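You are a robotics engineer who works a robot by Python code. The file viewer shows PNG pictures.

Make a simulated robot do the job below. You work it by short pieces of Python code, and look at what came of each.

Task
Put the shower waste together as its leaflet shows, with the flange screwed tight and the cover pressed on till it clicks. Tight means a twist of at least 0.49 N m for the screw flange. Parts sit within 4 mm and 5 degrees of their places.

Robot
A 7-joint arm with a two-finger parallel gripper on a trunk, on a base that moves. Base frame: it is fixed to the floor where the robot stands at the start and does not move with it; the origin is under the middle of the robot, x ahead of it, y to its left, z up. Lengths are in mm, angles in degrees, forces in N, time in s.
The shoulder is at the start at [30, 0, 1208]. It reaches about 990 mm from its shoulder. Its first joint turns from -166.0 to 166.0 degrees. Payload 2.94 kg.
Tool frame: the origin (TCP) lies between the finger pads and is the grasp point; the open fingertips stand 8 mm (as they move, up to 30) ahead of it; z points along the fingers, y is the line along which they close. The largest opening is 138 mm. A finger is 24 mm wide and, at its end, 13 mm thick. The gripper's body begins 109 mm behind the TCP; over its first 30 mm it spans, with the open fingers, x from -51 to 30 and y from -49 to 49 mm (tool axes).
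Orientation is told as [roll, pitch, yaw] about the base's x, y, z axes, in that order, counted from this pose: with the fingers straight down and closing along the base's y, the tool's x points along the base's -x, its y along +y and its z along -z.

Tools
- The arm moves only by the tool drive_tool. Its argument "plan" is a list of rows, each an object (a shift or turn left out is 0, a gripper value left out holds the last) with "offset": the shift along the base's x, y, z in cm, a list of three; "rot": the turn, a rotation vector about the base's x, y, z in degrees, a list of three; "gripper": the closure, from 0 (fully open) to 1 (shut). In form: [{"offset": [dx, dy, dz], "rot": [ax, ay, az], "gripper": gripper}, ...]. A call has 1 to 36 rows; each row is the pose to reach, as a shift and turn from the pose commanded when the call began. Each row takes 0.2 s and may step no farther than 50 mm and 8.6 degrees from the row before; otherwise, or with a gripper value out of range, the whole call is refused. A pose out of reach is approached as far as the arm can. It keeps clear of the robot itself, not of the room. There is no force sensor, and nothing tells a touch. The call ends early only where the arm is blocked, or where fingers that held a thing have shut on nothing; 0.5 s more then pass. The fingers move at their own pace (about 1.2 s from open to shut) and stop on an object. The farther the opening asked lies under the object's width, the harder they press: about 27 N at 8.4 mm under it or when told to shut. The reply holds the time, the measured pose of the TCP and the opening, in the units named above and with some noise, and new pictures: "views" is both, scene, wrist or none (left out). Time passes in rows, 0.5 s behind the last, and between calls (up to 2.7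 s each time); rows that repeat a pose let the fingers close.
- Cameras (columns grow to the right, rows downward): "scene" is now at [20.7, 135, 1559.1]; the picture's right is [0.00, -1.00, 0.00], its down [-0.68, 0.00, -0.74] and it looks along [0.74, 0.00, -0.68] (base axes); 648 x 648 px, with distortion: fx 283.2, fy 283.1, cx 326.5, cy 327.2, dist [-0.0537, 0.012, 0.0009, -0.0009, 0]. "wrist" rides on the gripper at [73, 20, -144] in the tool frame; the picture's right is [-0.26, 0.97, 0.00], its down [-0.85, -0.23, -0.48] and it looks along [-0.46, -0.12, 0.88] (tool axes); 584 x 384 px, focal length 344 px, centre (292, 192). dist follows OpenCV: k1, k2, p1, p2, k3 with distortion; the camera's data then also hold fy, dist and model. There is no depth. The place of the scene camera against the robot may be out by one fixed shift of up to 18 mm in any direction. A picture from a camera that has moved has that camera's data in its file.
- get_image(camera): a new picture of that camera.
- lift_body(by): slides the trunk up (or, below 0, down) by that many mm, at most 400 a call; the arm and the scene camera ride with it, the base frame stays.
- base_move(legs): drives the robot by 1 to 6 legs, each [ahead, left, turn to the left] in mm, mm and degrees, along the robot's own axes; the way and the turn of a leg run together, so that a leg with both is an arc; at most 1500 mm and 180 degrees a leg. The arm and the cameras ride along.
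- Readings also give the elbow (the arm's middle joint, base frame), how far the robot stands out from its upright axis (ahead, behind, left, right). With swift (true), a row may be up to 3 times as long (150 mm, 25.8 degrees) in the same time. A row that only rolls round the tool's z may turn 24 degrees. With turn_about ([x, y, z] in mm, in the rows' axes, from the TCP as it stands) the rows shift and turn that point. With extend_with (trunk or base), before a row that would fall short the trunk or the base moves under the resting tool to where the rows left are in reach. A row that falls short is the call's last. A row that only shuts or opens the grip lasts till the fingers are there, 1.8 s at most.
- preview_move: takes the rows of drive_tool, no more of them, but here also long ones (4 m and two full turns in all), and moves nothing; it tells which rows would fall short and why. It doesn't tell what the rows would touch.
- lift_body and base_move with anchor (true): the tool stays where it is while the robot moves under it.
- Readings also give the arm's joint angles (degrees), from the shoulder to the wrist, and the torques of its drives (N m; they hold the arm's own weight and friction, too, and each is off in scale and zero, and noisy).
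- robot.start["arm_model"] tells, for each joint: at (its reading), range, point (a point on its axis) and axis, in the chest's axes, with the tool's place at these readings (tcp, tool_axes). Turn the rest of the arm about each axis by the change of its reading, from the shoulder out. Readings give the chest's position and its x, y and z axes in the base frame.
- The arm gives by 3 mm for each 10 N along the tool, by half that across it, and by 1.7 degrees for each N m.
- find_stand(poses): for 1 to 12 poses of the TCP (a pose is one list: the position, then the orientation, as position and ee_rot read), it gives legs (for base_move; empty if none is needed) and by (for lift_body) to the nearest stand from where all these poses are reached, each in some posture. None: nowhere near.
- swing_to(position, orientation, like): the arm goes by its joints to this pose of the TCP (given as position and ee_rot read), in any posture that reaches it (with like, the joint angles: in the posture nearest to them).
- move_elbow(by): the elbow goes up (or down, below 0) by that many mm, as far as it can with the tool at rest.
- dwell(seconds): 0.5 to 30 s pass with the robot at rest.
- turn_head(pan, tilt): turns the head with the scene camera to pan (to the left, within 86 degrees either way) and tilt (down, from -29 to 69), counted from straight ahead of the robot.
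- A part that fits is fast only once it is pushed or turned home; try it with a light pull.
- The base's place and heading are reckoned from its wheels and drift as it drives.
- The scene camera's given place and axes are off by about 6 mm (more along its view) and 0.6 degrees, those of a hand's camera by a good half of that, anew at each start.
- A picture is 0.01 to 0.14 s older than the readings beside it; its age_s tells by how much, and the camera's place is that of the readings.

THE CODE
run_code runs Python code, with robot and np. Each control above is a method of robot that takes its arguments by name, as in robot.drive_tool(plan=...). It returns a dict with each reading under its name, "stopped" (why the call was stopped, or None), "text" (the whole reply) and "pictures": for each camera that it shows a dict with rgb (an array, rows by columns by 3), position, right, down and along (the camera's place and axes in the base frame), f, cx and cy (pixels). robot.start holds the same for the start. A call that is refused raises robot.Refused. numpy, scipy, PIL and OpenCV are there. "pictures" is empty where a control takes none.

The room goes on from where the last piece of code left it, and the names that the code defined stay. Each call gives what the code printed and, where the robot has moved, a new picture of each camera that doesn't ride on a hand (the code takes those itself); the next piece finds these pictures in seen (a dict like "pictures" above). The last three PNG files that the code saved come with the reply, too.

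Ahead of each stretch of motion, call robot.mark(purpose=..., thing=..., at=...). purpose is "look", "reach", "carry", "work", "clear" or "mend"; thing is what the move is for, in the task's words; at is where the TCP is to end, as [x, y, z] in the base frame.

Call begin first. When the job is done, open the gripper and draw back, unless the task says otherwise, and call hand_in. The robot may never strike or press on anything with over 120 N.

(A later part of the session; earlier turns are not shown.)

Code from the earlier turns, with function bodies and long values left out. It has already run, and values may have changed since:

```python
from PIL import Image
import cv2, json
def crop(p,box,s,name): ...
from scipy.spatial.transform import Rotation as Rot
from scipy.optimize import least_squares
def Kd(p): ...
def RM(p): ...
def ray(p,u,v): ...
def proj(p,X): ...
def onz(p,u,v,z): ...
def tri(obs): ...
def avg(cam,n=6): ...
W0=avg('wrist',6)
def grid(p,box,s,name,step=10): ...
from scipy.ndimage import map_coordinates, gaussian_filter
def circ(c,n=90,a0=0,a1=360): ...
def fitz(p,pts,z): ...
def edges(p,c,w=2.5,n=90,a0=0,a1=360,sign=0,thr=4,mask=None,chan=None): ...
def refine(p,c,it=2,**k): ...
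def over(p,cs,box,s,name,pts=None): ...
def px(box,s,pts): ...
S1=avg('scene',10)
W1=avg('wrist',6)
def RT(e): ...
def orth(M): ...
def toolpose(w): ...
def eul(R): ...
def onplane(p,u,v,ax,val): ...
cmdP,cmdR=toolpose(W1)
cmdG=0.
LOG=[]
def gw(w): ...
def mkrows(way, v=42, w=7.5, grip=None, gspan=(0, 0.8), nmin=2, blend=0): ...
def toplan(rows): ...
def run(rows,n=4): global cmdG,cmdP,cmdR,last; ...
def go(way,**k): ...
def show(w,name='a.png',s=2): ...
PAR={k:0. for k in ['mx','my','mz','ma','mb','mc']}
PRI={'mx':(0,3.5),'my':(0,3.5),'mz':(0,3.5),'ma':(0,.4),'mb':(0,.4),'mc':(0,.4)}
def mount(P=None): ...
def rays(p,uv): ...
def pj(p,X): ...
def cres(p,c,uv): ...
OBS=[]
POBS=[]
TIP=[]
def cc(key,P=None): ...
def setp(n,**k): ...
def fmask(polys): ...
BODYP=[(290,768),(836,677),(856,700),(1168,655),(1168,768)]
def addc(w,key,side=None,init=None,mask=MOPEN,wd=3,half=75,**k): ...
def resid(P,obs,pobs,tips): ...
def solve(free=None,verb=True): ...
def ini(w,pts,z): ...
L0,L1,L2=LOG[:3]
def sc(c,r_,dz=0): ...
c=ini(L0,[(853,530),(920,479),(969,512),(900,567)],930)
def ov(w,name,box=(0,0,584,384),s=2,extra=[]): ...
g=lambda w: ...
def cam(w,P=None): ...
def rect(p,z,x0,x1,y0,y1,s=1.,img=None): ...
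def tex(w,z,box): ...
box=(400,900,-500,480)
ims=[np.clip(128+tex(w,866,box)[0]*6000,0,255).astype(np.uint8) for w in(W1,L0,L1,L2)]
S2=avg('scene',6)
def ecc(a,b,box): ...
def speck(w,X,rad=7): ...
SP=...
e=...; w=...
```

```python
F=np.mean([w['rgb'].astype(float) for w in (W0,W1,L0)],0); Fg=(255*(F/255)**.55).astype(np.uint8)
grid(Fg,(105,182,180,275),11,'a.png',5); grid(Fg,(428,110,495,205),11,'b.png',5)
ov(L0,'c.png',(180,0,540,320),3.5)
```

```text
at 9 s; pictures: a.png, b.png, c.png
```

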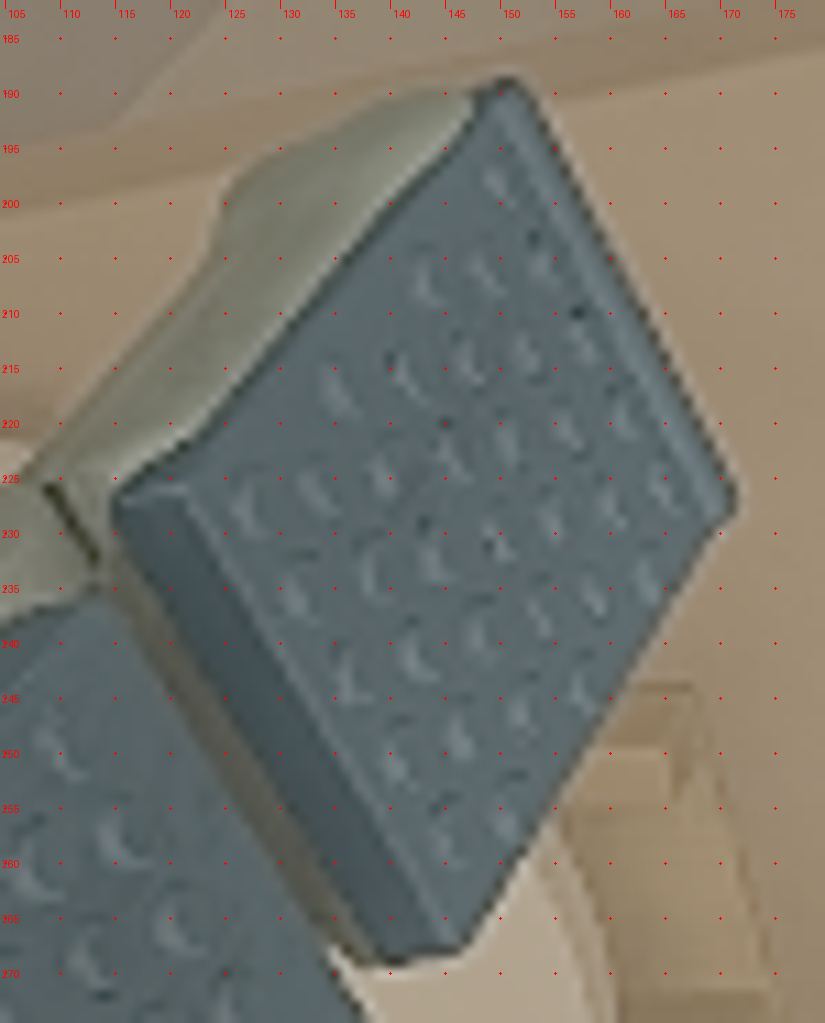

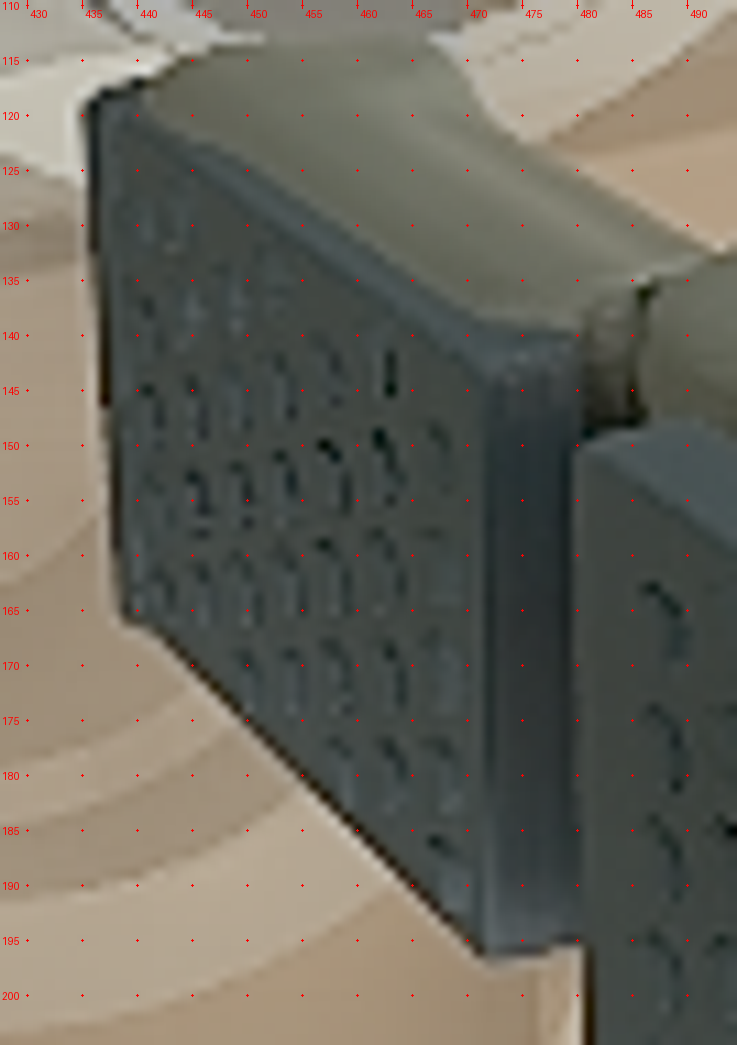

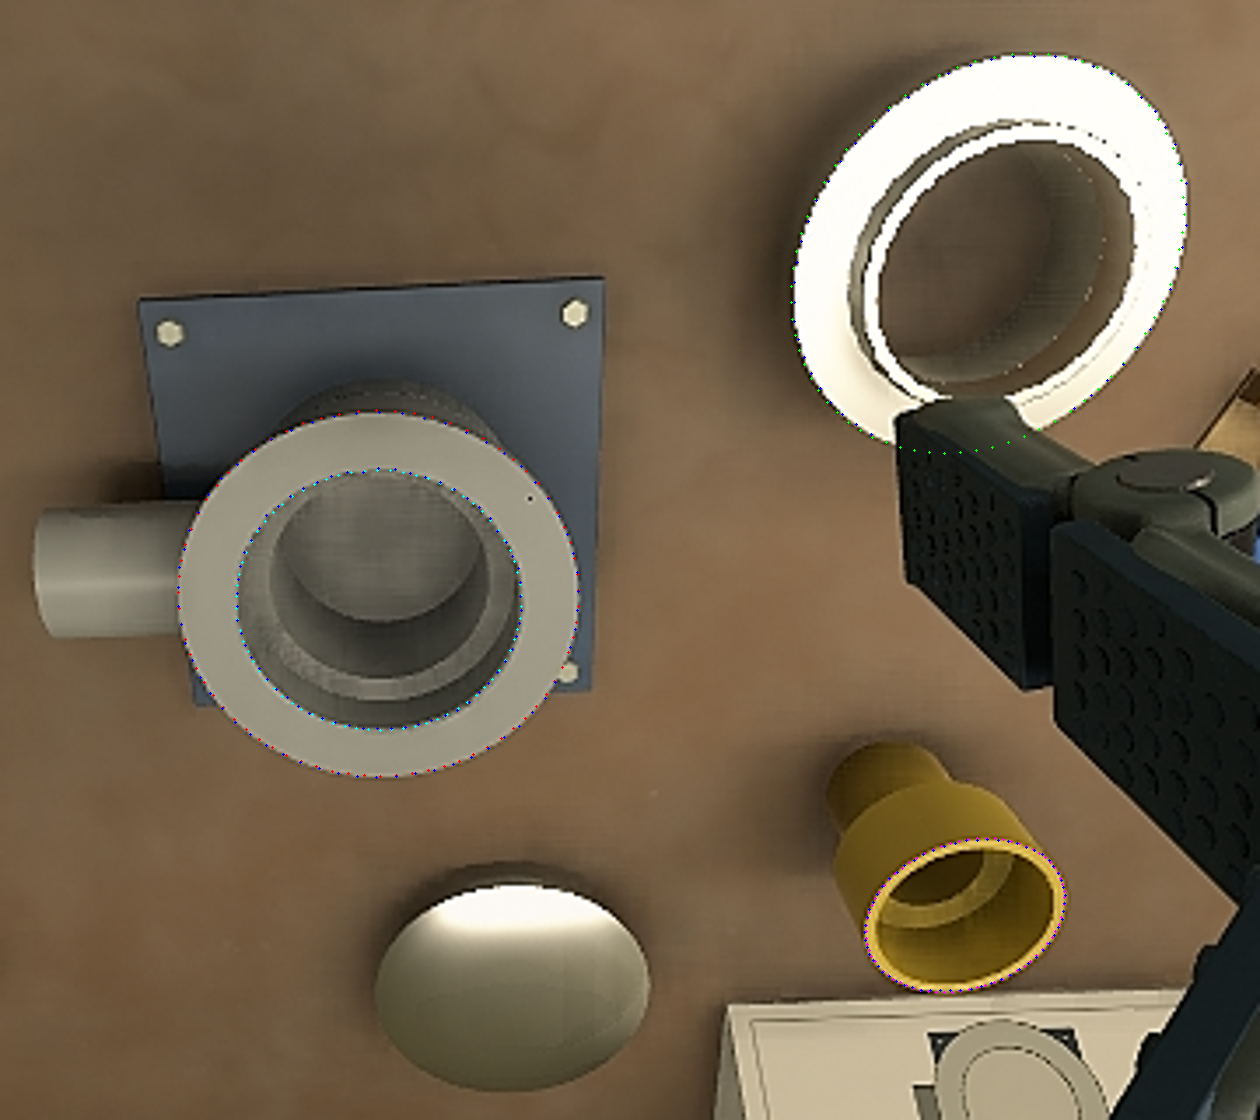

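```python
def vname(w):
    if w is W1: return 'vW1'
    return 'v%d'%[i for i,l in enumerate(LOG) if l is w][0]
def addview(w,s=.35,a=.04):
    n=w['vn']=vname(w)
    for k,sg in zip('xyzabc',[s,s,min(s,.35),a,a,a]): PAR[n+'.'+k]=0.;PRI[n+'.'+k]=(0,sg)
def cam(w,P=None):
    P=P or PAR
    if w is None: tp,tR=np.zeros(3),np.eye(3)
    else:
        if 'tp' not in w: w['tp']=toolpose(w)
        tp,tR=w['tp']
        if 'vn' in w:
            d=[P[w['vn']+'.'+k] for k in 'xyzabc']; tp=tp+d[:3]; tR=Rot.from_rotvec(d[3:],degrees=True).as_matrix()@tR
    t,R=mount(P); M=R@tR.T
    return dict(position=tp+tR@t,right=M[0],down=M[1],along=M[2],f=344.4+P['mf'],cx=291.5+P['mu'],cy=191.5+P['mv'],rgb=None if w is None else w['rgb'])
for w in(L0,L1,L2): addview(w)
addview(W1,1.5)
ZK={n:'tab.z' for n in SP}; PAR['tab.z']=858.
for n in SP: del PAR[n+'.z']
ZK.update(b2='b1.z',r1='black.zb',r2='black.zb'); 
for n in('b2','r1','r2'): del PAR[n+'.z']
setp('b3',x=666,y=-75); ZK['b3']='b1.z'; POBS+= [(L0,'b3',np.array([180+567.5/3.5-.5,671/3.5-.5])),(L1,'b3',np.array([75/2-.25,202/2-.25]))]
def resid(P,obs,pobs,tips):
    R=[];cams={}
    def gc(w):
        if id(w) not in cams: cams[id(w)]=cam(w,P)
        return cams[id(w)]
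    for w,key,e in obs: R.append((cres(gc(w),cc(key,P),e)-P.get(key[0]+'.bias',0))/.8)
    for w,n,uv in pobs: R.append((pj(gc(w),[P[n+'.x'],P[n+'.y'],P[ZK.get(n,n+'.z')]])[0]-uv)/.4)
    for f,uv in tips: R.append((pj(gc(None),f(P))[0]-uv)/.7)
    R.append(np.array([(P[k]-m)/s for k,(m,s) in PRI.items()]))
    return R
PAR['fl.bias']=0.;PRI['fl.bias']=(0,.7)
TIP.clear(); PAR['tip.z2']=-27.;PAR['tip.y2']=69.;PRI['tip.y2']=(69.2,.5);PRI['tip.y']=(69.5,.8)
for sx,sy,uv,k in ((1,-1,(152,188.8),''),(-1,-1,(172,227.3),''),(1,1,(435,119),''),(-1,1,(438,166),''),(1,-1,(121.5,225.8),'2'),(-1,-1,(146.5,268.3),'2'),(1,1,(471.7,142),'2'),(-1,1,(471.5,197),'2')):
    TIP.append(((lambda P,sx=sx,sy=sy,k=k:[sx*P['tip.hw'],sy*P['tip.y'+k],P['tip.z'+k]]),np.array(uv)))
setp('blue',zb=PAR['blue.zt']-3)
def addring(w,n,sign=1,**k):
    addc(w,(n,'zt','ro'),'far',sign=sign,**k); addc(w,(n,'zt','ri'),'near',sign=-sign,**k);addc(w,(n,'zb','ro'),'near',sign=sign,**k); addc(w,(n,'zb','ri'),'far',sign=-sign,**k)
for w in(L1,L2): addring(w,'blue',chan=[1,0,0],thr=15,wd=2); addring(w,'black',thr=20,wd=2)
solve()
```

```text
mx=-4.49(0.8); my=-1.95(0.4); mz=2.10(1.7); ma=-0.04(0.1); mb=0.53(0.1); mc=-0.22(0.1); body.x=600.51(1.1); body.y=-140.03(0.6); body.zt=941.94(2.3); body.ro=57.84(0.2); body.ri=41.26(0.2); blue.x=641.58(0.9); blue.y=208.25(0.5); blue.zt=873.48(2.2); blue.ro=55.70(0.2); blue.ri=41.69(0.2); black.x=705.40(1.0); black.y=333.04(0.7); black.zt=874.50(2.3); black.zb=870.87(2.3); black.ro=57.33(0.3); black.ri=42.07(0.2); white.x=764.84(59.6); white.y=-429.82(27.2); white.zt=872.43(74.0); white.ro=86.08(14.1); white.ri=42.14(6.9); fl.x=530.01(0.9); fl.y=43.06(0.5); fl.zt=894.11(2.2); fl.ro=55.21(0.5); yel.x=735.02(1.2); yel.y=45.93(0.5); yel.zt=937.40(2.1); yel.ro=32.87(0.1); yel.ri=29.00(100.0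); b1.x=538.63(1.1); b1.y=-72.31(0.7); b1.z=865.76(2.3); b2.x=533.38(1.2); b2.y=-201.92(0.8); r1.x=766.67(1.3); r1.y=390.36(1.1); r2.x=714.59(1.1); r2.y=416.55(1.1); p1.x=677.66(1.3); p1.y=-68.08(0.7); p1.z=862.62(2.3); tip.hw=11.69(0.2); tip.z=7.99(0.3); tip.y=68.39(0.8); mf=0.06(0.3); mu=-0.03(0.3); mv=-0.05(0.3); s1.x=569.53(1.4); s1.y=-459.43(1.3); s2.x=792.88(1.8); s2.y=-225.39(1.0); s3.x=730.51(1.3); s3.y=-43.88(0.7); s4.x=742.13(1.2); s4.y=158.19(0.6); v0.x=0.06(0.3); v0.y=-0.24(0.4); v0.z=-0.28(0.4); v0.a=-0.01(0.0); v0.b=0.00(0.0); v0.c=-0.02(0.0); v1.x=-0.18(0.3); v1.y=0.26(0.4); v1.z=-0.37(0.4); v1.a=-0.01(0.0); v1.b=0.01(0.0); v1.c=0.01(0.0); v2.x=0.06(0.3); v2.y=-0.09(0.4); v2.z=0.34(0.5); v2.a=0.00(0.0); v2.b=-0.00(0.0); v2.c=-0.01(0.0); vW1.x=1.06(0.6); vW1.y=3.10(0.8); vW1.z=0.31(0.5); vW1.a=0.02(0.0); vW1.b=-0.01(0.0); vW1.c=0.01(0.0); tab.z=856.99(2.2); b3.x=667.81(1.3); b3.y=-77.47(0.7); fl.bias=0.10(0.5); tip.z2=-23.70(0.7); tip.y2=69.81(0.8); blue.zb=870.98(2.2)
[([], 'body.zt.ro', 33, 0.19), ([], 'body.zt.ri', 32, 0.77), ([0], 'body.zt.ro', 59, 0.28), ([0], 'body.zt.ri', 60, 0.33), ([], 'white.zt.ro', 60, 0.78), ([], 'white.zt.ri', 25, 0.12), ([], 'fl.zt.ro', 31, 0.2), ([0], 'fl.zt.ro', 50, 0.18), ([1], 'fl.zt.ro', 20, 0.11), ([0], 'yel.zt.ro', 60, 0.14), ([1], 'yel.zt.ro', 18, 0.13), ([1], 'blue.zt.ro', 21, 0.31), ([1], 'blue.zt.ri', 19, 0.24), ([1], 'blue.zb.ro', 22, 0.21), ([1], 'blue.zb.ri', 18, 0.3), ([1], 'black.zt.ro', 22, 0.2), ([1], 'black.zt.ri', 17, 0.2), ([1], 'black.zb.ro', 16, 0.14), ([1], 'black.zb.ri', 18, 0.15), ([2], 'blue.zt.ri', 13, 0.14), ([2], 'blue.zb.ro', 4, 0.52), ([2], 'black.zt.ro', 25, 0.13), ([2], 'black.zt.ri', 24, 0.15), ([2], 'black.zb.ro', 23, 0.18), ([2], 'black.zb.ri', 19, 0.17)]
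[('b1', [-0.2, -0.0]), ('b1', [0.2, 0.0]), ('b2', [-0.1, 0.1]), ('b2', [0.1, -0.1]), ('r1', [-0.2, 0.1]), ('r1', [0.2, -0.1]), ('r2', [0.2, -0.2]), ('r2', [-0.2, 0.1]), ('p1', [0.0, -0.3]), ('p1', [-0.1, 0.2]), ('s1', [-0.1, 0.1]), ('s1', [0.1, -0.1]), ('s2', [0.1, 0.2]), ('s2', [-0.1, -0.2]), ('s3', [-0.2, -0.0]), ('s3', [0.1, -0.0]), ('s4', [0.1, 0.9]), ('s4', [0.0, -0.2]), ('b3', [0.1, 0.3]), ('b3', [-0.0, -0.2])]
[[0.1, 0.4], [-0.1, 0.2], [-0.3, -0.4], [0.3, -0.5], [-0.2, -0.2], [0.3, 0.1], [-1.0, 0.3], [0.7, 0.1]]
at 9 s; pictures: none, as the robot has not moved
```

```python
PRI['tip.y2']=(69.5,.3);PRI['tip.y']=(69.,.3)
solve(verb=False)
def pp(*ns): print('; '.join(f'{k}={v:.2f}' for k,v in PAR.items() if k.split('.')[0] in ns))
pp('mx','my','mz','ma','mb','mc','black','blue','body','tab','tip')
cmdP=cmdP+[0.3,2.5,0]
robot.mark(purpose='reach',thing='black seal ring',at=[PAR['black.x'],PAR['black.y'],PAR['black.zb']+16])
w=go([([PAR['black.x']-3,PAR['black.y']-3,915],45),([PAR['black.x'],PAR['black.y'],PAR['black.zb']+16.5],45)],v=30,grip=gw(125),gspan=(0,.6))
Fg=(255*(w['rgb']/255)**.6).astype(np.uint8)
over(cam(w),[cc(('black','zt','ro')),cc(('black','zt','ri'))],(0,0,584,384),2,'c.png')
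grid(Fg,(120,175,205,275),10,'a.png',5); grid(Fg,(405,115,485,215),10,'b.png',5)
```

```text
mx=-4.31; my=-1.88; mz=1.50; ma=-0.04; mb=0.54; mc=-0.21; body.x=600.22; body.y=-140.01; body.zt=942.58; body.ro=57.83; body.ri=41.25; blue.x=641.33; blue.y=208.16; blue.zt=874.12; blue.ro=55.68; blue.ri=41.68; black.x=705.15; black.y=332.91; black.zt=875.13; black.zb=871.50; black.ro=57.31; black.ri=42.05; tip.hw=11.72; tip.z=7.99; tip.y=68.69; tab.z=857.65; tip.z2=-23.97; tip.y2=69.95; blue.zb=871.63
# 3 rows 6 stopped None cmd [705.15 332.91 888.  ] [ 0.  0. 45.] 
  is [703.51 332.05 889.12] [-0.01 -0.26 44.83] read [703.1, 330.1, 890.2] w 123.5 
  q [-43.4, 58.9, -7.1, 72.2, 7.9, 49.1, -10.2] tq [-0.33, -21.01, -1.19, -6.15, -0.08, -0.06, -0.02] chest [198.1, -55.9, 1206.9]
at 10 s; pictures: scene, c.png, a.png, b.png
```

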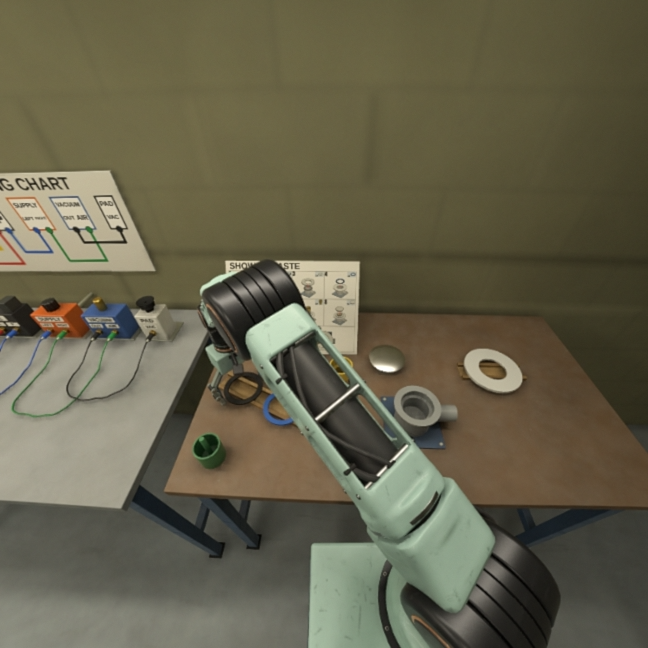

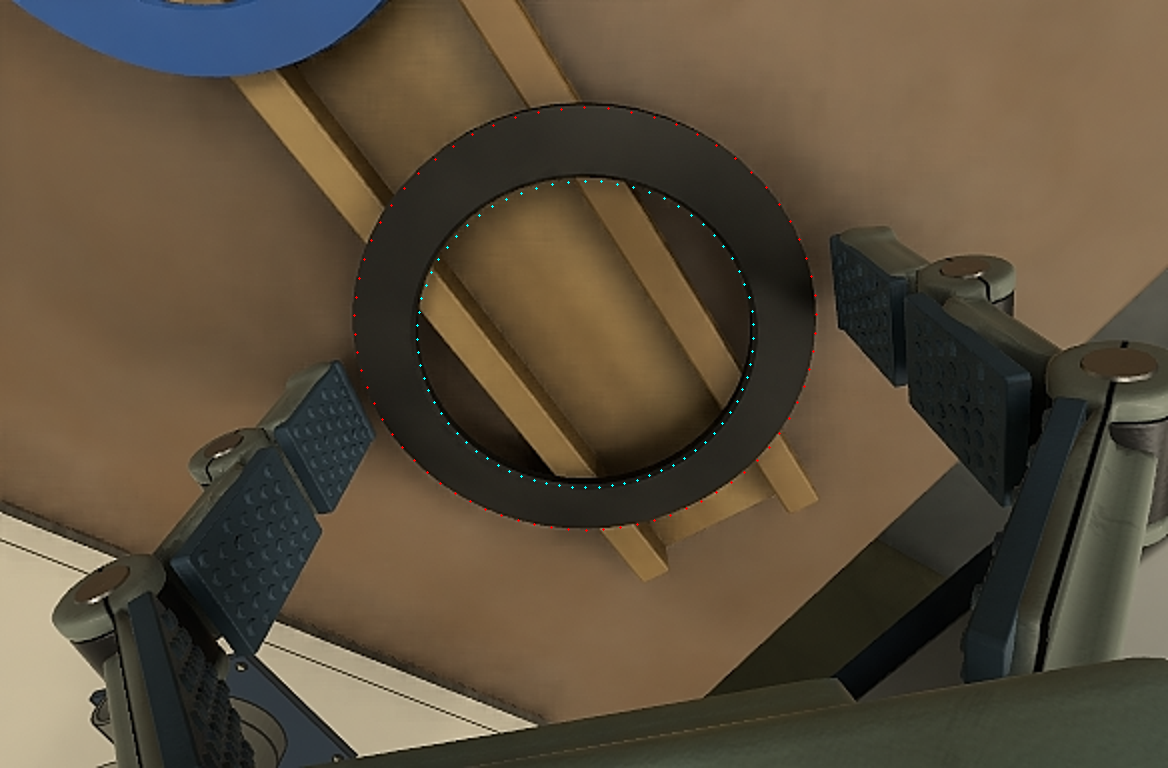

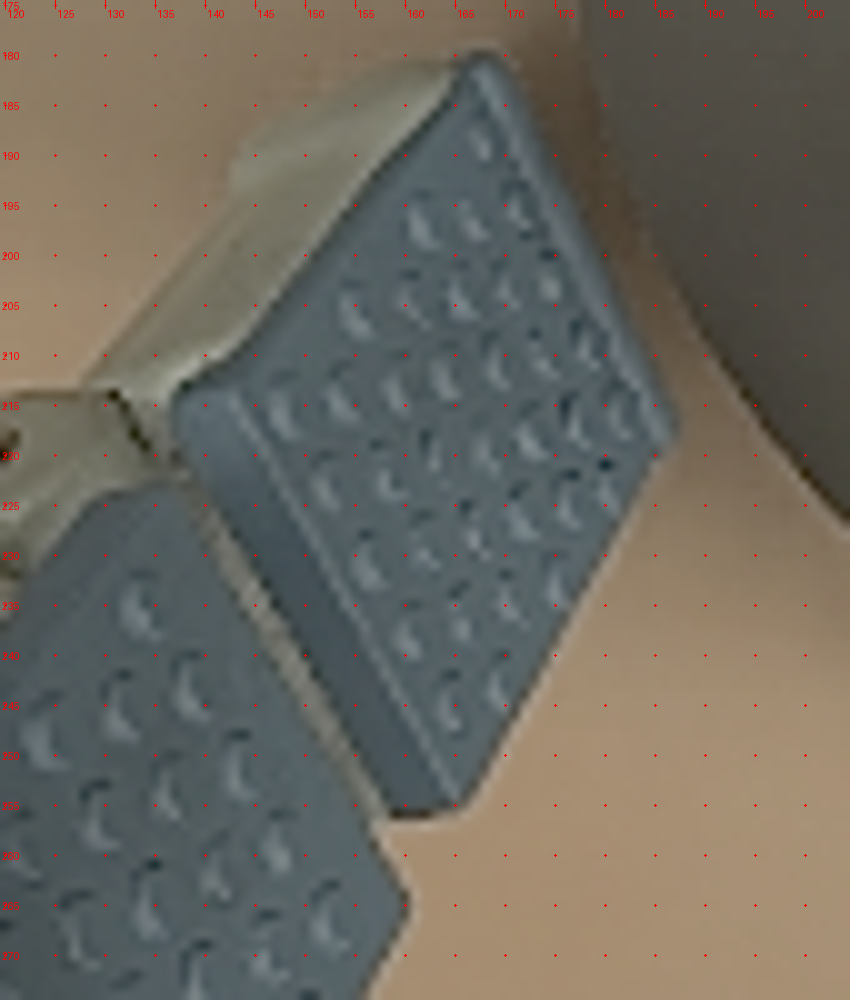

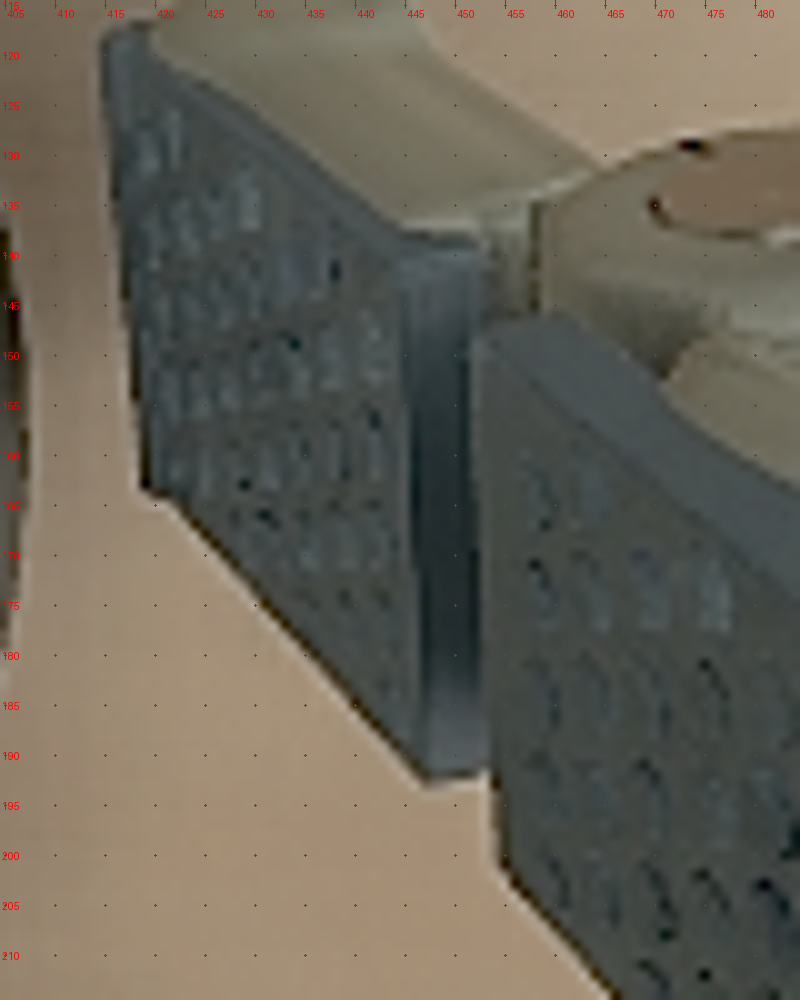

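```python
L3=LOG[3]; addview(L3)
for i in range(2):
    addring(L3,'black',thr=20,wd=4 if i==0 else 2); addc(L3,('blue','zt','ro'),(0,360),sign=1,chan=[1,0,0],thr=15,wd=4); addc(L2,('blue','zt','ro'),(0,360),sign=1,chan=[1,0,0],thr=15,wd=3)
    OBS[:]=[o for o in OBS if not(o[0] is L2 and o[1]==('blue','zb','ro'))]
    if i==0: POBS+=[(L3,'r1',np.array([645/2-.25,582/2-.25])),(L3,'r2',np.array([818.5/2-.25,500.5/2-.25]))]
    solve(verb=False)
pp('mx','my','mz','ma','mb','mc','black','blue','body','tab','tip','v3','v2')
def fittips(uvs):
    sg=[(1,-1,''),(-1,-1,''),(1,1,''),(-1,1,''),(1,-1,'2'),(-1,-1,'2'),(1,1,'2'),(-1,1,'2')]
    def f(q): return np.concatenate([pj(cam(None),[sx*PAR['tip.hw'],sy*(PAR['tip.y'+k]-69+q[0]/2)+q[2],PAR['tip.z'+k]-8+q[1]])[0]-uv for (sx,sy,k),uv in zip(sg,uvs) if uv is not None])
    s=least_squares(f,[120,15,0]); return s.x,s.fun
print(fittips([(169,179.5),(187.5,217),(414.5,118),(418.3,163.5),(142.5,213.5),(165.8,255.5),(444.7,139.5),(447,193)]))
```

```text
mx=-4.24; my=-1.84; mz=1.49; ma=-0.03; mb=0.53; mc=-0.22; body.x=600.18; body.y=-139.96; body.zt=942.84; body.ro=57.80; body.ri=41.23; blue.x=640.95; blue.y=207.85; blue.zt=875.63; blue.ro=55.43; blue.ri=41.67; black.x=704.53; black.y=332.20; black.zt=876.21; black.zb=872.74; black.ro=57.07; black.ri=41.86; tip.hw=11.73; tip.z=7.99; tip.y=68.71; v2.x=-0.13; v2.y=-0.47; v2.z=0.25; v2.a=0.01; v2.b=-0.00; v2.c=-0.02; tab.z=858.06; tip.z2=-23.95; tip.y2=69.99; blue.zb=872.56; v3.x=0.21; v3.y=0.18; v3.z=-0.00; v3.a=-0.00; v3.b=-0.01; v3.c=0.01
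(array([124.52,  15.02,  -0.06]), array([ 0.01,  0.28, -0.28,  0.5 , -0.03,  0.02,  0.79, -0.57,  0.17,
       -0.36,  0.08, -0.19, -0.77,  0.99,  0.28, -0.33]))
at 10 s; pictures: none, as the robot has not moved
```

```python
def tipz(w): return 8+np.sqrt(60**2-(46.4-(138-w)/2)**2)-38
def rel(d,g=None,n=1): return [(cmdP+np.array(d)*(i+1)/n,cmdR,cmdG if g is None else g) for i in range(n)]
w=run(rel([.6,0,.7],gw(108),2)); show(w)
Fg=(255*(w['rgb']/255)**.6).astype(np.uint8)
grid(Fg,(135,165,215,260),10,'b.png',5); grid(Fg,(385,110,465,205),10,'c.png',5)
```

```text
# 4 rows 2 stopped None cmd [705.75 332.91 888.7 ] [ 0.  0. 45.] 
  is [705.06 331.94 890.65] [-0.18 -0.24 44.86] read [704.1, 330.7, 889.7] w 113.7 
  q [-43.4, 59.0, -7.1, 72.0, 7.9, 49.2, -10.3] tq [-0.38, -20.46, -1.36, -6.43, -0.07, 0.05, 0.0] chest [198.1, -55.9, 1206.9]
at 12 s; pictures: scene, a.png, b.png, c.png
```

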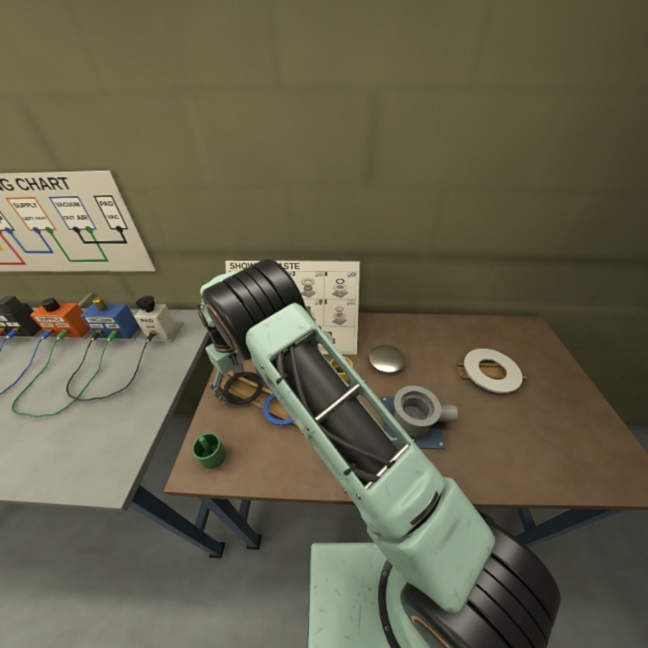

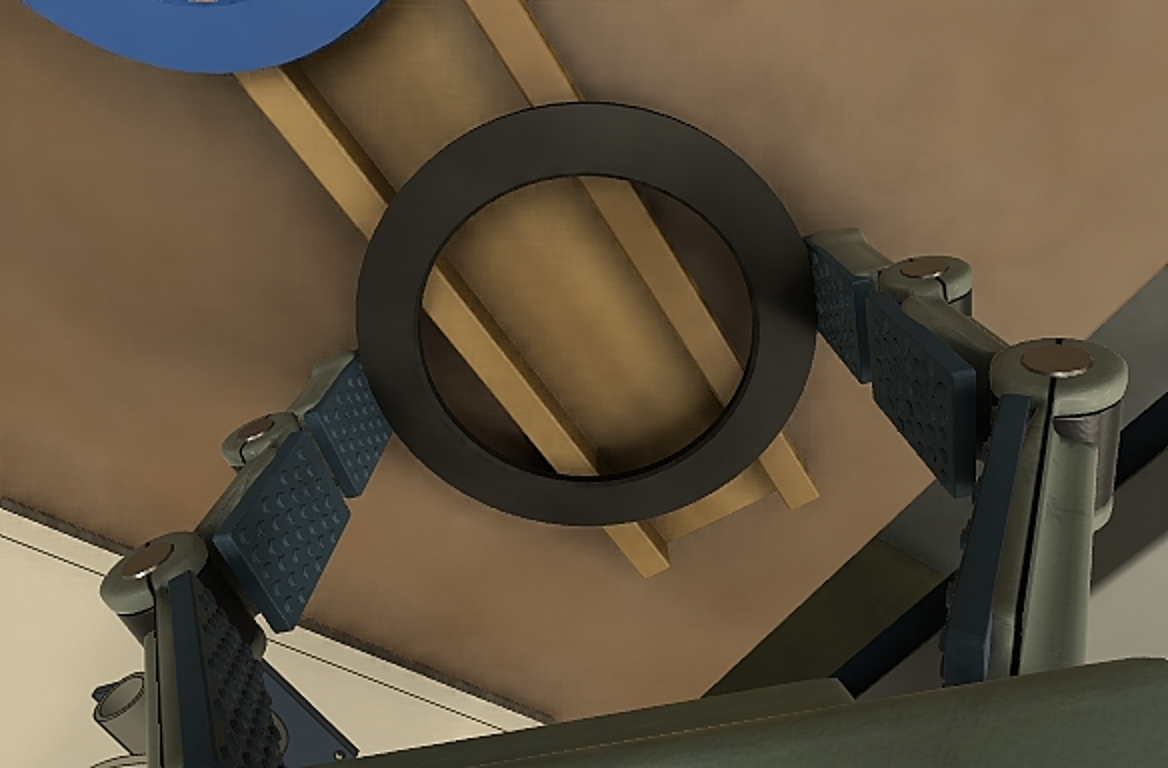

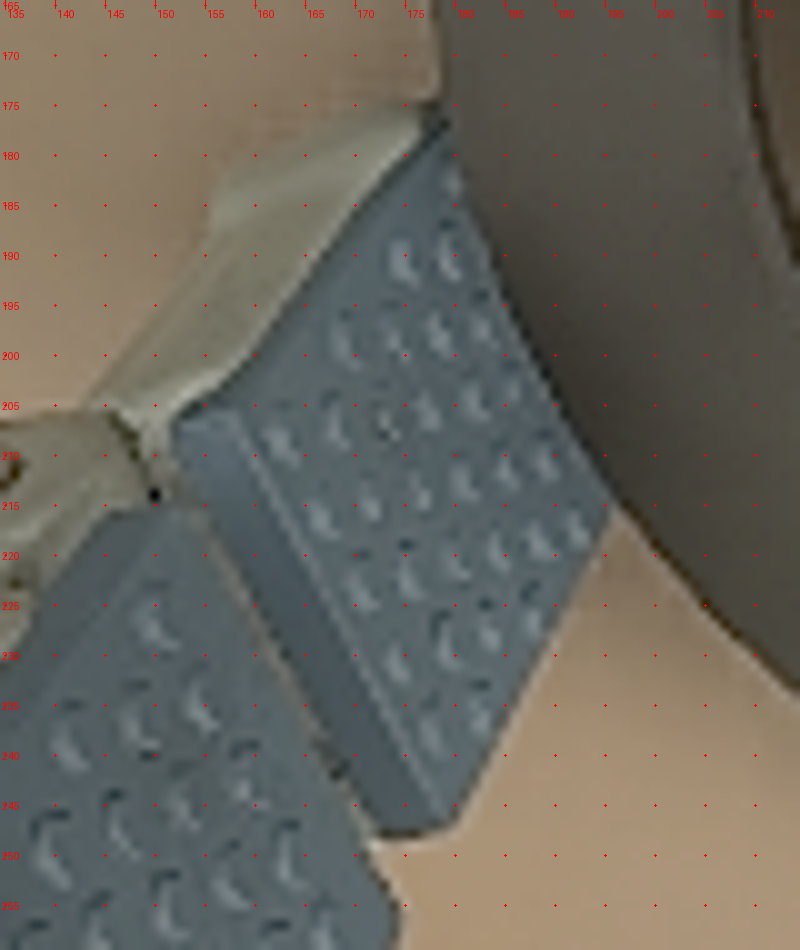

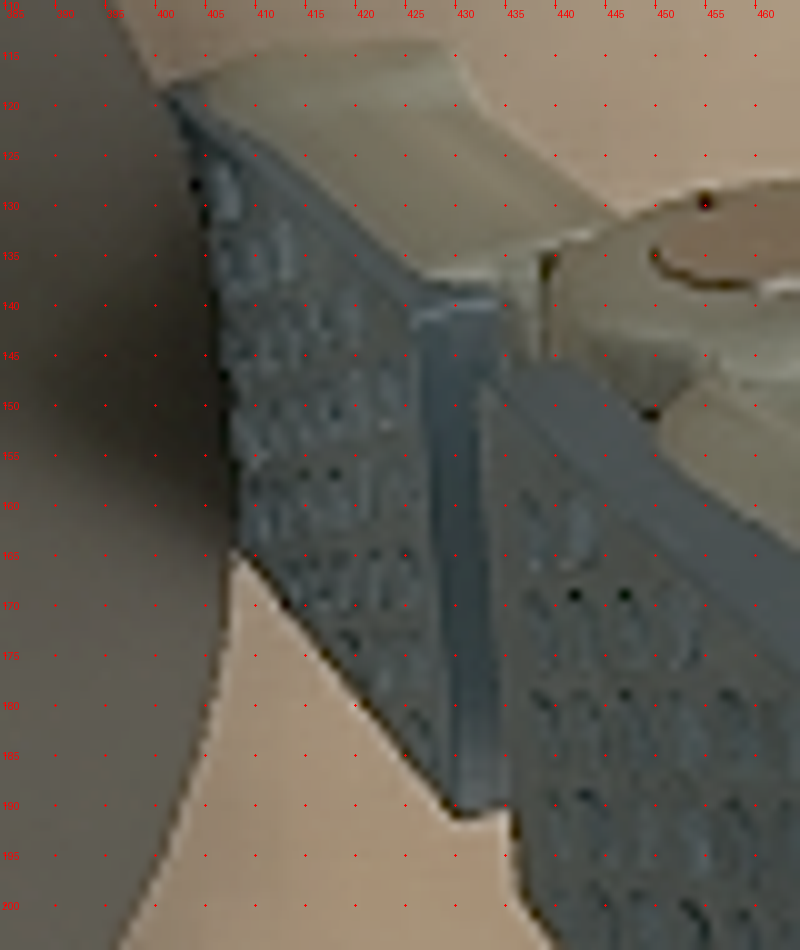

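```python
print(fittips([None,None,None,None,(157.8,205.3),(180,247),(426,140),(429.7,191.7)]))
robot.mark(purpose='carry',thing='black seal ring',at=[600,-140,963])
p=cmdP.copy()
w=go([(p+[0,0,25],45),([670,230,1000],38),([608,-90,1015],14),([600.5,-140,985],10)],v=40); show(w)
```

```text
(array([113.35,  19.15,  -0.02]), array([ 0.25,  0.06, -0.19,  0.27, -0.44,  0.42,  0.44, -0.63]))
# 5 rows 17 stopped None cmd [ 600.5 -140.   985. ] [ 0.  0. 10.] 
  is [ 602.89 -141.95  986.23] [-0.24 -0.13  9.97] read [601.3, -142.3, 986.2] w 113.7 
  q [-6.0, 22.3, -21.2, 125.7, 13.9, 34.0, -35.3] tq [-0.92, -11.47, -1.83, -5.16, -0.15, 0.05, 0.04] chest [197.2, -57.4, 1207.6]
at 16 s; pictures: scene, a.png
```

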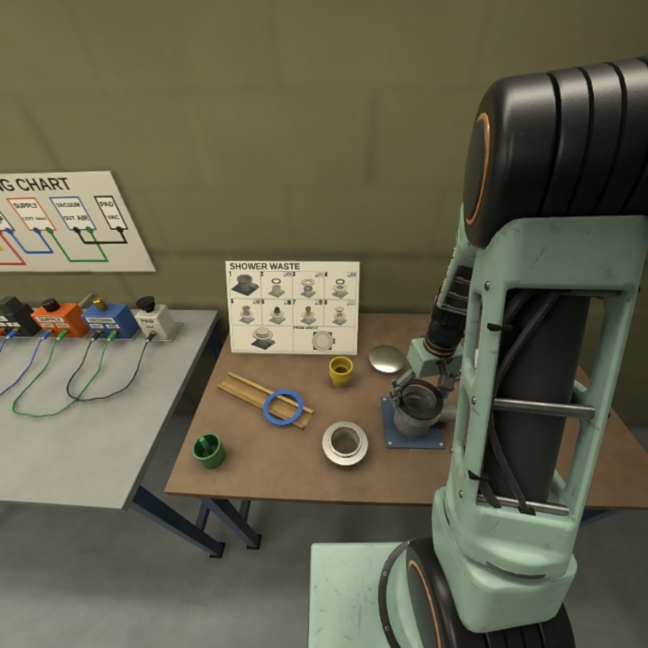

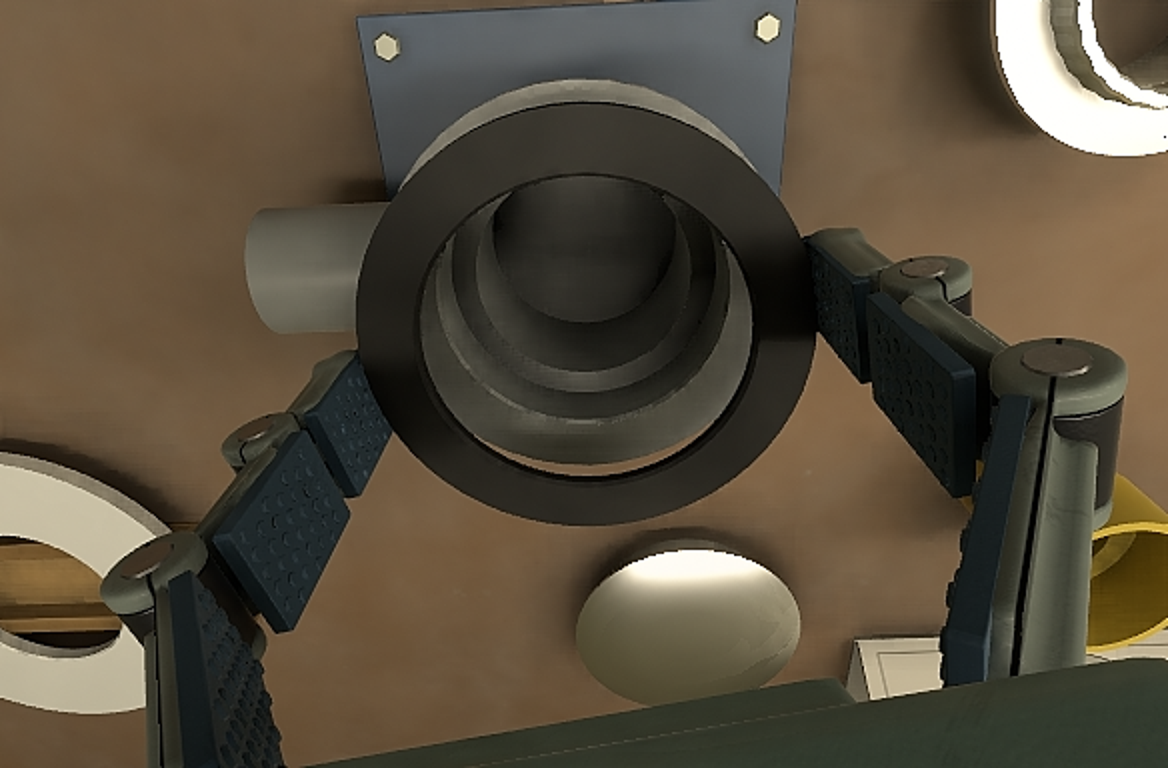

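```python
L5=LOG[5]; addview(L5,.5); ALL=lambda u,v:True
def addarcs(w,key,arcs,**k):
    e=np.vstack([x for x in (edges(cam(w),cc(key),a0=a0,a1=a1,n=int((a1-a0)/5),**{**k,**kk}) for a0,a1,kk in arcs) if len(x)])
    OBS[:]=[o for o in OBS if not(o[0] is w and o[1]==key)]; OBS.append((w,key,e)); return e
def blob(w,uv,rad=10):
    u0,v0=[int(round(x)) for x in uv]; g=w['rgb'][max(v0-rad,0):v0+rad+1,u0-rad:u0+rad+1].astype(float); d=g[...,0]; lo,hi=np.percentile(d,25),np.percentile(d,95); m=np.clip((d-lo)/(hi-lo)*2-.5,0,1)
    vv,uu=np.mgrid[max(v0-rad,0):v0+rad+1,u0-rad:u0+rad+1]; return np.array([(uu*m).sum(),(vv*m).sum()])/m.sum()
POBS+=[(L5,'b1',blob(L5,(383.5,14))),(L5,'b2',blob(L5,(193,23)))]
for n in('s2','s3'):
    uv,d=speck(L5,[PAR[n+'.x'],PAR[n+'.y'],PAR['tab.z']],4); print(uv,d); POBS.append((L5,n,uv))
for i in range(2):
    addarcs(L5,('body','zt','ro'),[(125,225,dict(sign=-1)),(-30,22,dict(sign=1,chan=[1,0,0]))],w=4-2*i)
    addarcs(L5,('body','zt','ri'),[(-90,80,dict(sign=1))],w=4-2*i)
    addarcs(L5,('fl','zt','ro'),[(-150,30,dict(sign=-1))],w=4)
    solve(verb=False)
MH=fmask([[(100,570),(190,530),(228,470),(220,430),(295,400),(320,360),(360,350),(392,435),(352,520),(290,635),(265,630),(285,768),(145,768),(145,615),(100,610)],[(800,236),(860,226),(890,256),(975,260),(980,330),(1130,345),(1125,530),(1090,540),(1090,680),(940,690),(945,590),(962,500),(815,330)],BODYP])
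c=ini(L5,[(5,453),(100,482),(160,528),(80,713),(10,705)],877);addc(L5,('white','zt','ro'),init=c,mask=MH,sign=-1);addc(L5,('white','zt','ri'),init=sc(c,42),mask=MH,sign=1)
solve(verb=False);pp('mx','my','mz','ma','mb','mc','black','body','tab','white','fl','v5','v0')
def fit3(p,items,x0,tilt=True):
    # items: (dz, r, edge pts) of one rigid round part; x0: centre
    def f(q):
        R=Rot.from_rotvec([q[3],q[4],0],degrees=True).as_matrix(); M=RM(p)@R
        pl=dict(p,position=R.T@(p['position']-q[:3]),right=M[0],down=M[1],along=M[2])
        return np.r_[np.concatenate([cres(pl,[0,0,dz,r_],e) for dz,r_,e in items if len(e)]),q[3:]*(0.01 if tilt else 100)]
    s=least_squares(f,np.r_[x0,0,0],loss='soft_l1',f_scale=.4); return s.x,round(float(np.sqrt(np.mean(s.fun**2))),2)
def ringpose(w,n,x0,sign=1,tilt=True,**k):
    p=cam(w); t=PAR[n+'.zb']-PAR[n+'.zt']; ro,ri=PAR[n+'.ro'],PAR[n+'.ri']; x=np.array(x0,float)
    for wd in(5,2):
        az=np.degrees(np.arctan2(x[1]-p['position'][1],x[0]-p['position'][0])); it=[]
        for dz,r_,a,s in((0,ro,az,sign),(0,ri,az+180,-sign),(t,ro,az+180,sign),(t,ri,az,-sign)):
            h=80 if a==az else 35
            it.append((dz,r_,edges(p,[x[0],x[1],x[2]+dz,r_],w=wd,a0=a-h,a1=a+h,n=h//2,sign=s,**k)))
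        q,e=fit3(p,it,x[:3],tilt); x=q[:3]
    return q,e
q,e=ringpose(L5,'black',L5['tp'][0]-[0,0,14.5],mask=MH); print(q,e,q[:3]-L5['tp'][0])
q,e=ringpose(L5,'black',L5['tp'][0]-[0,0,14.5],mask=MH,tilt=False); print(q,e,q[:3]-L5['tp'][0])
ov(L5,'a.png',extra=[[*q[:3],57.07]])
```

```text
[227.55 295.31] 2.044393014302017
[403.75 235.72] 4.134757020021851
Traceback (most recent call last):
  File "code21", line 13, in <module>
    addarcs(L5,('body','zt','ro'),[(125,225,dict(sign=-1)),(-30,22,dict(sign=1,chan=[1,0,0]))],w=4-2*i)
    ~~~~~~~^^^^^^^^^^^^^^^^^^^^^^^^^^^^^^^^^^^^^^^^^^^^^^^^^^^^^^^^^^^^^^^^^^^^^^^^^^^^^^^^^^^^^^^^^^^^
TypeError: addarcs() got multiple values for argument 'w'
at 16 s; pictures: none, as the robot has not moved
```

```python
def addarcs(vw,key,arcs,**k):
    e=np.vstack([x for x in (edges(cam(vw),cc(key),a0=a0,a1=a1,n=int((a1-a0)/5),**{**k,**kk}) for a0,a1,kk in arcs) if len(x)])
    OBS[:]=[o for o in OBS if not(o[0] is vw and o[1]==key)]; OBS.append((vw,key,e)); return e
for i in range(2):
    addarcs(L5,('body','zt','ro'),[(125,225,dict(sign=-1)),(-30,22,dict(sign=1,chan=[1,0,0]))],w=4-2*i)
    addarcs(L5,('body','zt','ri'),[(-90,80,dict(sign=1))],w=4-2*i)
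    addarcs(L5,('fl','zt','ro'),[(-150,30,dict(sign=-1))],w=4)
    solve(verb=False)
MH=fmask([[(100,570),(190,530),(228,470),(220,430),(295,400),(320,360),(360,350),(392,435),(352,520),(290,635),(265,630),(285,768),(145,768),(145,615),(100,610)],[(800,236),(860,226),(890,256),(975,260),(980,330),(1130,345),(1125,530),(1090,540),(1090,680),(940,690),(945,590),(962,500),(815,330)],BODYP])
c=ini(L5,[(5,453),(100,482),(160,528),(80,713),(10,705)],877);addc(L5,('white','zt','ro'),init=c,mask=MH,sign=-1);addc(L5,('white','zt','ri'),init=sc(c,42),mask=MH,sign=1)
solve(verb=False);pp('mx','my','mz','ma','mb','mc','black','body','tab','white','fl','v5','v0')
def fit3(p,items,x0,tilt=True):
    # items: (dz, r, edge pts) of one rigid round part; x0: centre
    def f(q):
        R=Rot.from_rotvec([q[3],q[4],0],degrees=True).as_matrix(); M=RM(p)@R
        pl=dict(p,position=R.T@(p['position']-q[:3]),right=M[0],down=M[1],along=M[2])
        return np.r_[np.concatenate([cres(pl,[0,0,dz,r_],e) for dz,r_,e in items if len(e)]),q[3:]*(0.01 if tilt else 100)]
    s=least_squares(f,np.r_[x0,0,0],loss='soft_l1',f_scale=.4); return s.x,round(float(np.sqrt(np.mean(s.fun**2))),2)
def ringpose(w,n,x0,sign=1,tilt=True,**k):
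    p=cam(w); t=PAR[n+'.zb']-PAR[n+'.zt']; ro,ri=PAR[n+'.ro'],PAR[n+'.ri']; x=np.array(x0,float)
    for wd in(5,2):
        az=np.degrees(np.arctan2(x[1]-p['position'][1],x[0]-p['position'][0])); it=[]
        for dz,r_,a,s in((0,ro,az,sign),(0,ri,az+180,-sign),(t,ro,az+180,sign),(t,ri,az,-sign)):
            h=80 if a==az else 35
            it.append((dz,r_,edges(p,[x[0],x[1],x[2]+dz,r_],w=wd,a0=a-h,a1=a+h,n=h//2,sign=s,**k)))
        q,e=fit3(p,it,x[:3],tilt); x=q[:3]
    return q,e
q,e=ringpose(L5,'black',L5['tp'][0]-[0,0,14.5],mask=MH); print(q,e,q[:3]-L5['tp'][0])
q,e=ringpose(L5,'black',L5['tp'][0]-[0,0,14.5],mask=MH,tilt=False); print(q,e,q[:3]-L5['tp'][0])
ov(L5,'a.png',extra=[[*q[:3],57.07]])
```

```text
mx=-4.24; my=-1.99; mz=1.39; ma=-0.08; mb=0.55; mc=-0.26; body.x=600.87; body.y=-140.54; body.zt=941.73; body.ro=58.00; body.ri=41.33; black.x=704.55; black.y=332.26; black.zt=876.06; black.zb=872.60; black.ro=57.13; black.ri=41.89; white.x=760.39; white.y=-428.32; white.zt=878.63; white.ro=85.54; white.ri=41.33; fl.x=529.79; fl.y=42.61; fl.zt=894.61; fl.ro=55.43; v0.x=0.25; v0.y=-0.77; v0.z=-0.22; v0.a=-0.03; v0.b=-0.00; v0.c=-0.02; tab.z=857.34; fl.bias=0.26; v5.x=-1.01; v5.y=1.88; v5.z=-0.09; v5.a=0.05; v5.b=0.02; v5.c=-0.00
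[ 602.42 -140.23  972.51    0.58    0.33] 0.23 [ -0.47   1.72 -13.72]
[ 602.5  -140.    972.18    0.      0.  ] 0.28 [ -0.39   1.96 -14.05]
at 16 s; pictures: a.png
```

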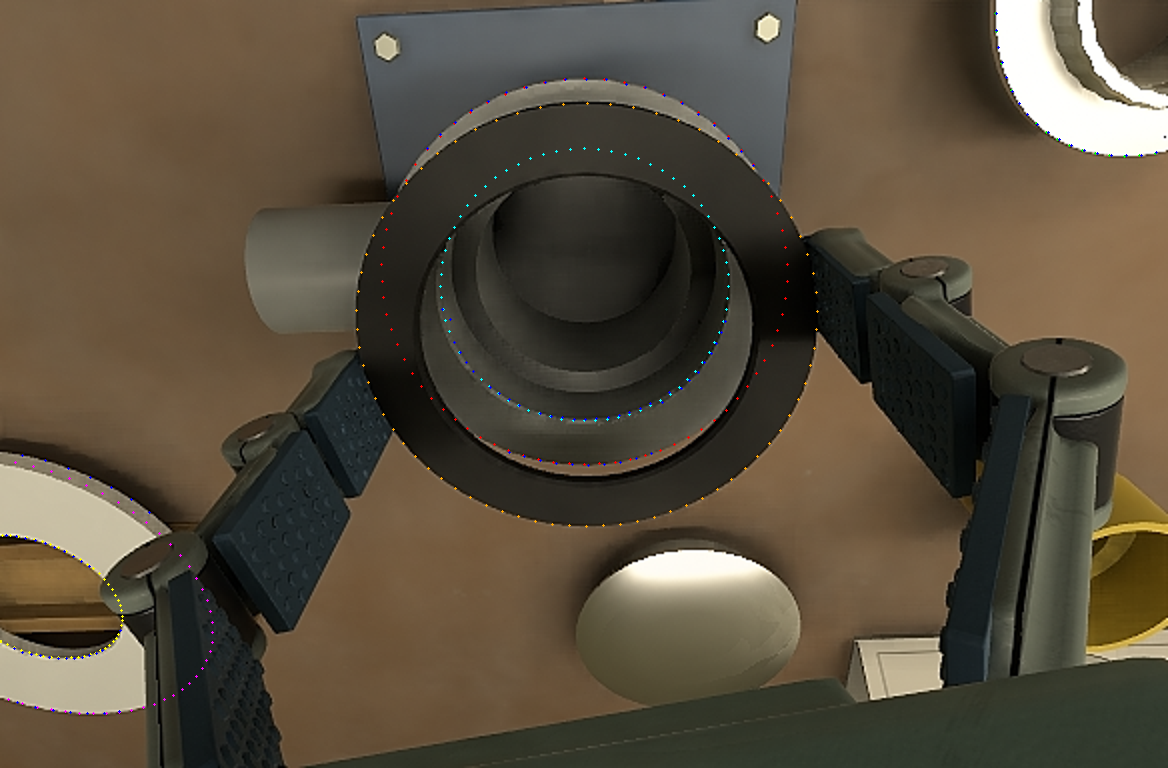

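```python
w=go([(cmdP+[-1.5,-.3,-24.6],10)],v=14); L6=w
def locate(w,arcs,s=3):
    addview(w,s,.05); PRI[w['vn']+'.z']=(0,.7)
    for wd in(5,2):
        for key,a in arcs: addarcs(w,key,a,w=wd)
        keys=[w['vn']+'.'+k for k in 'xyzabc']; ob=[o for o in OBS if o[0] is w]; pb=[o for o in POBS if o[0] is w]
        def f(x):
            P=dict(PAR);P.update(zip(keys,x)); return np.concatenate(resid(P,ob,pb,[]))
        PAR.update(zip(keys,least_squares(f,[PAR[k] for k in keys],loss='soft_l1').x))
    pp(w['vn'])
def bolts(w,ns=('b1','b2')):
    for n in ns:
        uv=pj(cam(w),[PAR[n+'.x'],PAR[n+'.y'],PAR['b1.z']])[0]
        if 9<uv[1]<370 and 12<uv[0]<570: POBS.append((w,n,blob(w,blob(w,uv,12),11))); print(n,POBS[-1][2]-uv)
bolts(w); locate(w,[(('fl','zt','ro'),[(-150,30,dict(sign=-1))])])
print(ringpose(w,'black',w['tp'][0]-[0,0,14],mask=MH))
ov(w,'a.png',extra=[cc(('body','zt','ro')),cc(('body','zt','ri'))]); show(w,'b.png')
```

```text
# 6 rows 2 stopped None cmd [ 599.  -140.3  960.4] [ 0.  0. 10.] 
  is [ 599.08 -142.28  963.41] [-0.73 -0.2  10.02] read [598.7, -142.6, 963.8] w 113.7 
  q [-6.2, 25.5, -21.3, 126.7, 17.1, 30.0, -37.9] tq [-0.22, -10.47, -2.18, -3.84, -0.17, -0.04, 0.01] chest [196.7, -57.1, 1208.5]
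b1 [-4.47 -1.01]
b2 [-4.8  -0.89]
v6.x=0.87; v6.y=2.77; v6.z=-0.09; v6.a=0.00; v6.b=0.00; v6.c=-0.03
(array([ 600.68, -139.79,  947.64,   -1.3 ,    1.04]), 0.22)
at 16 s; pictures: scene, a.png, b.png
```

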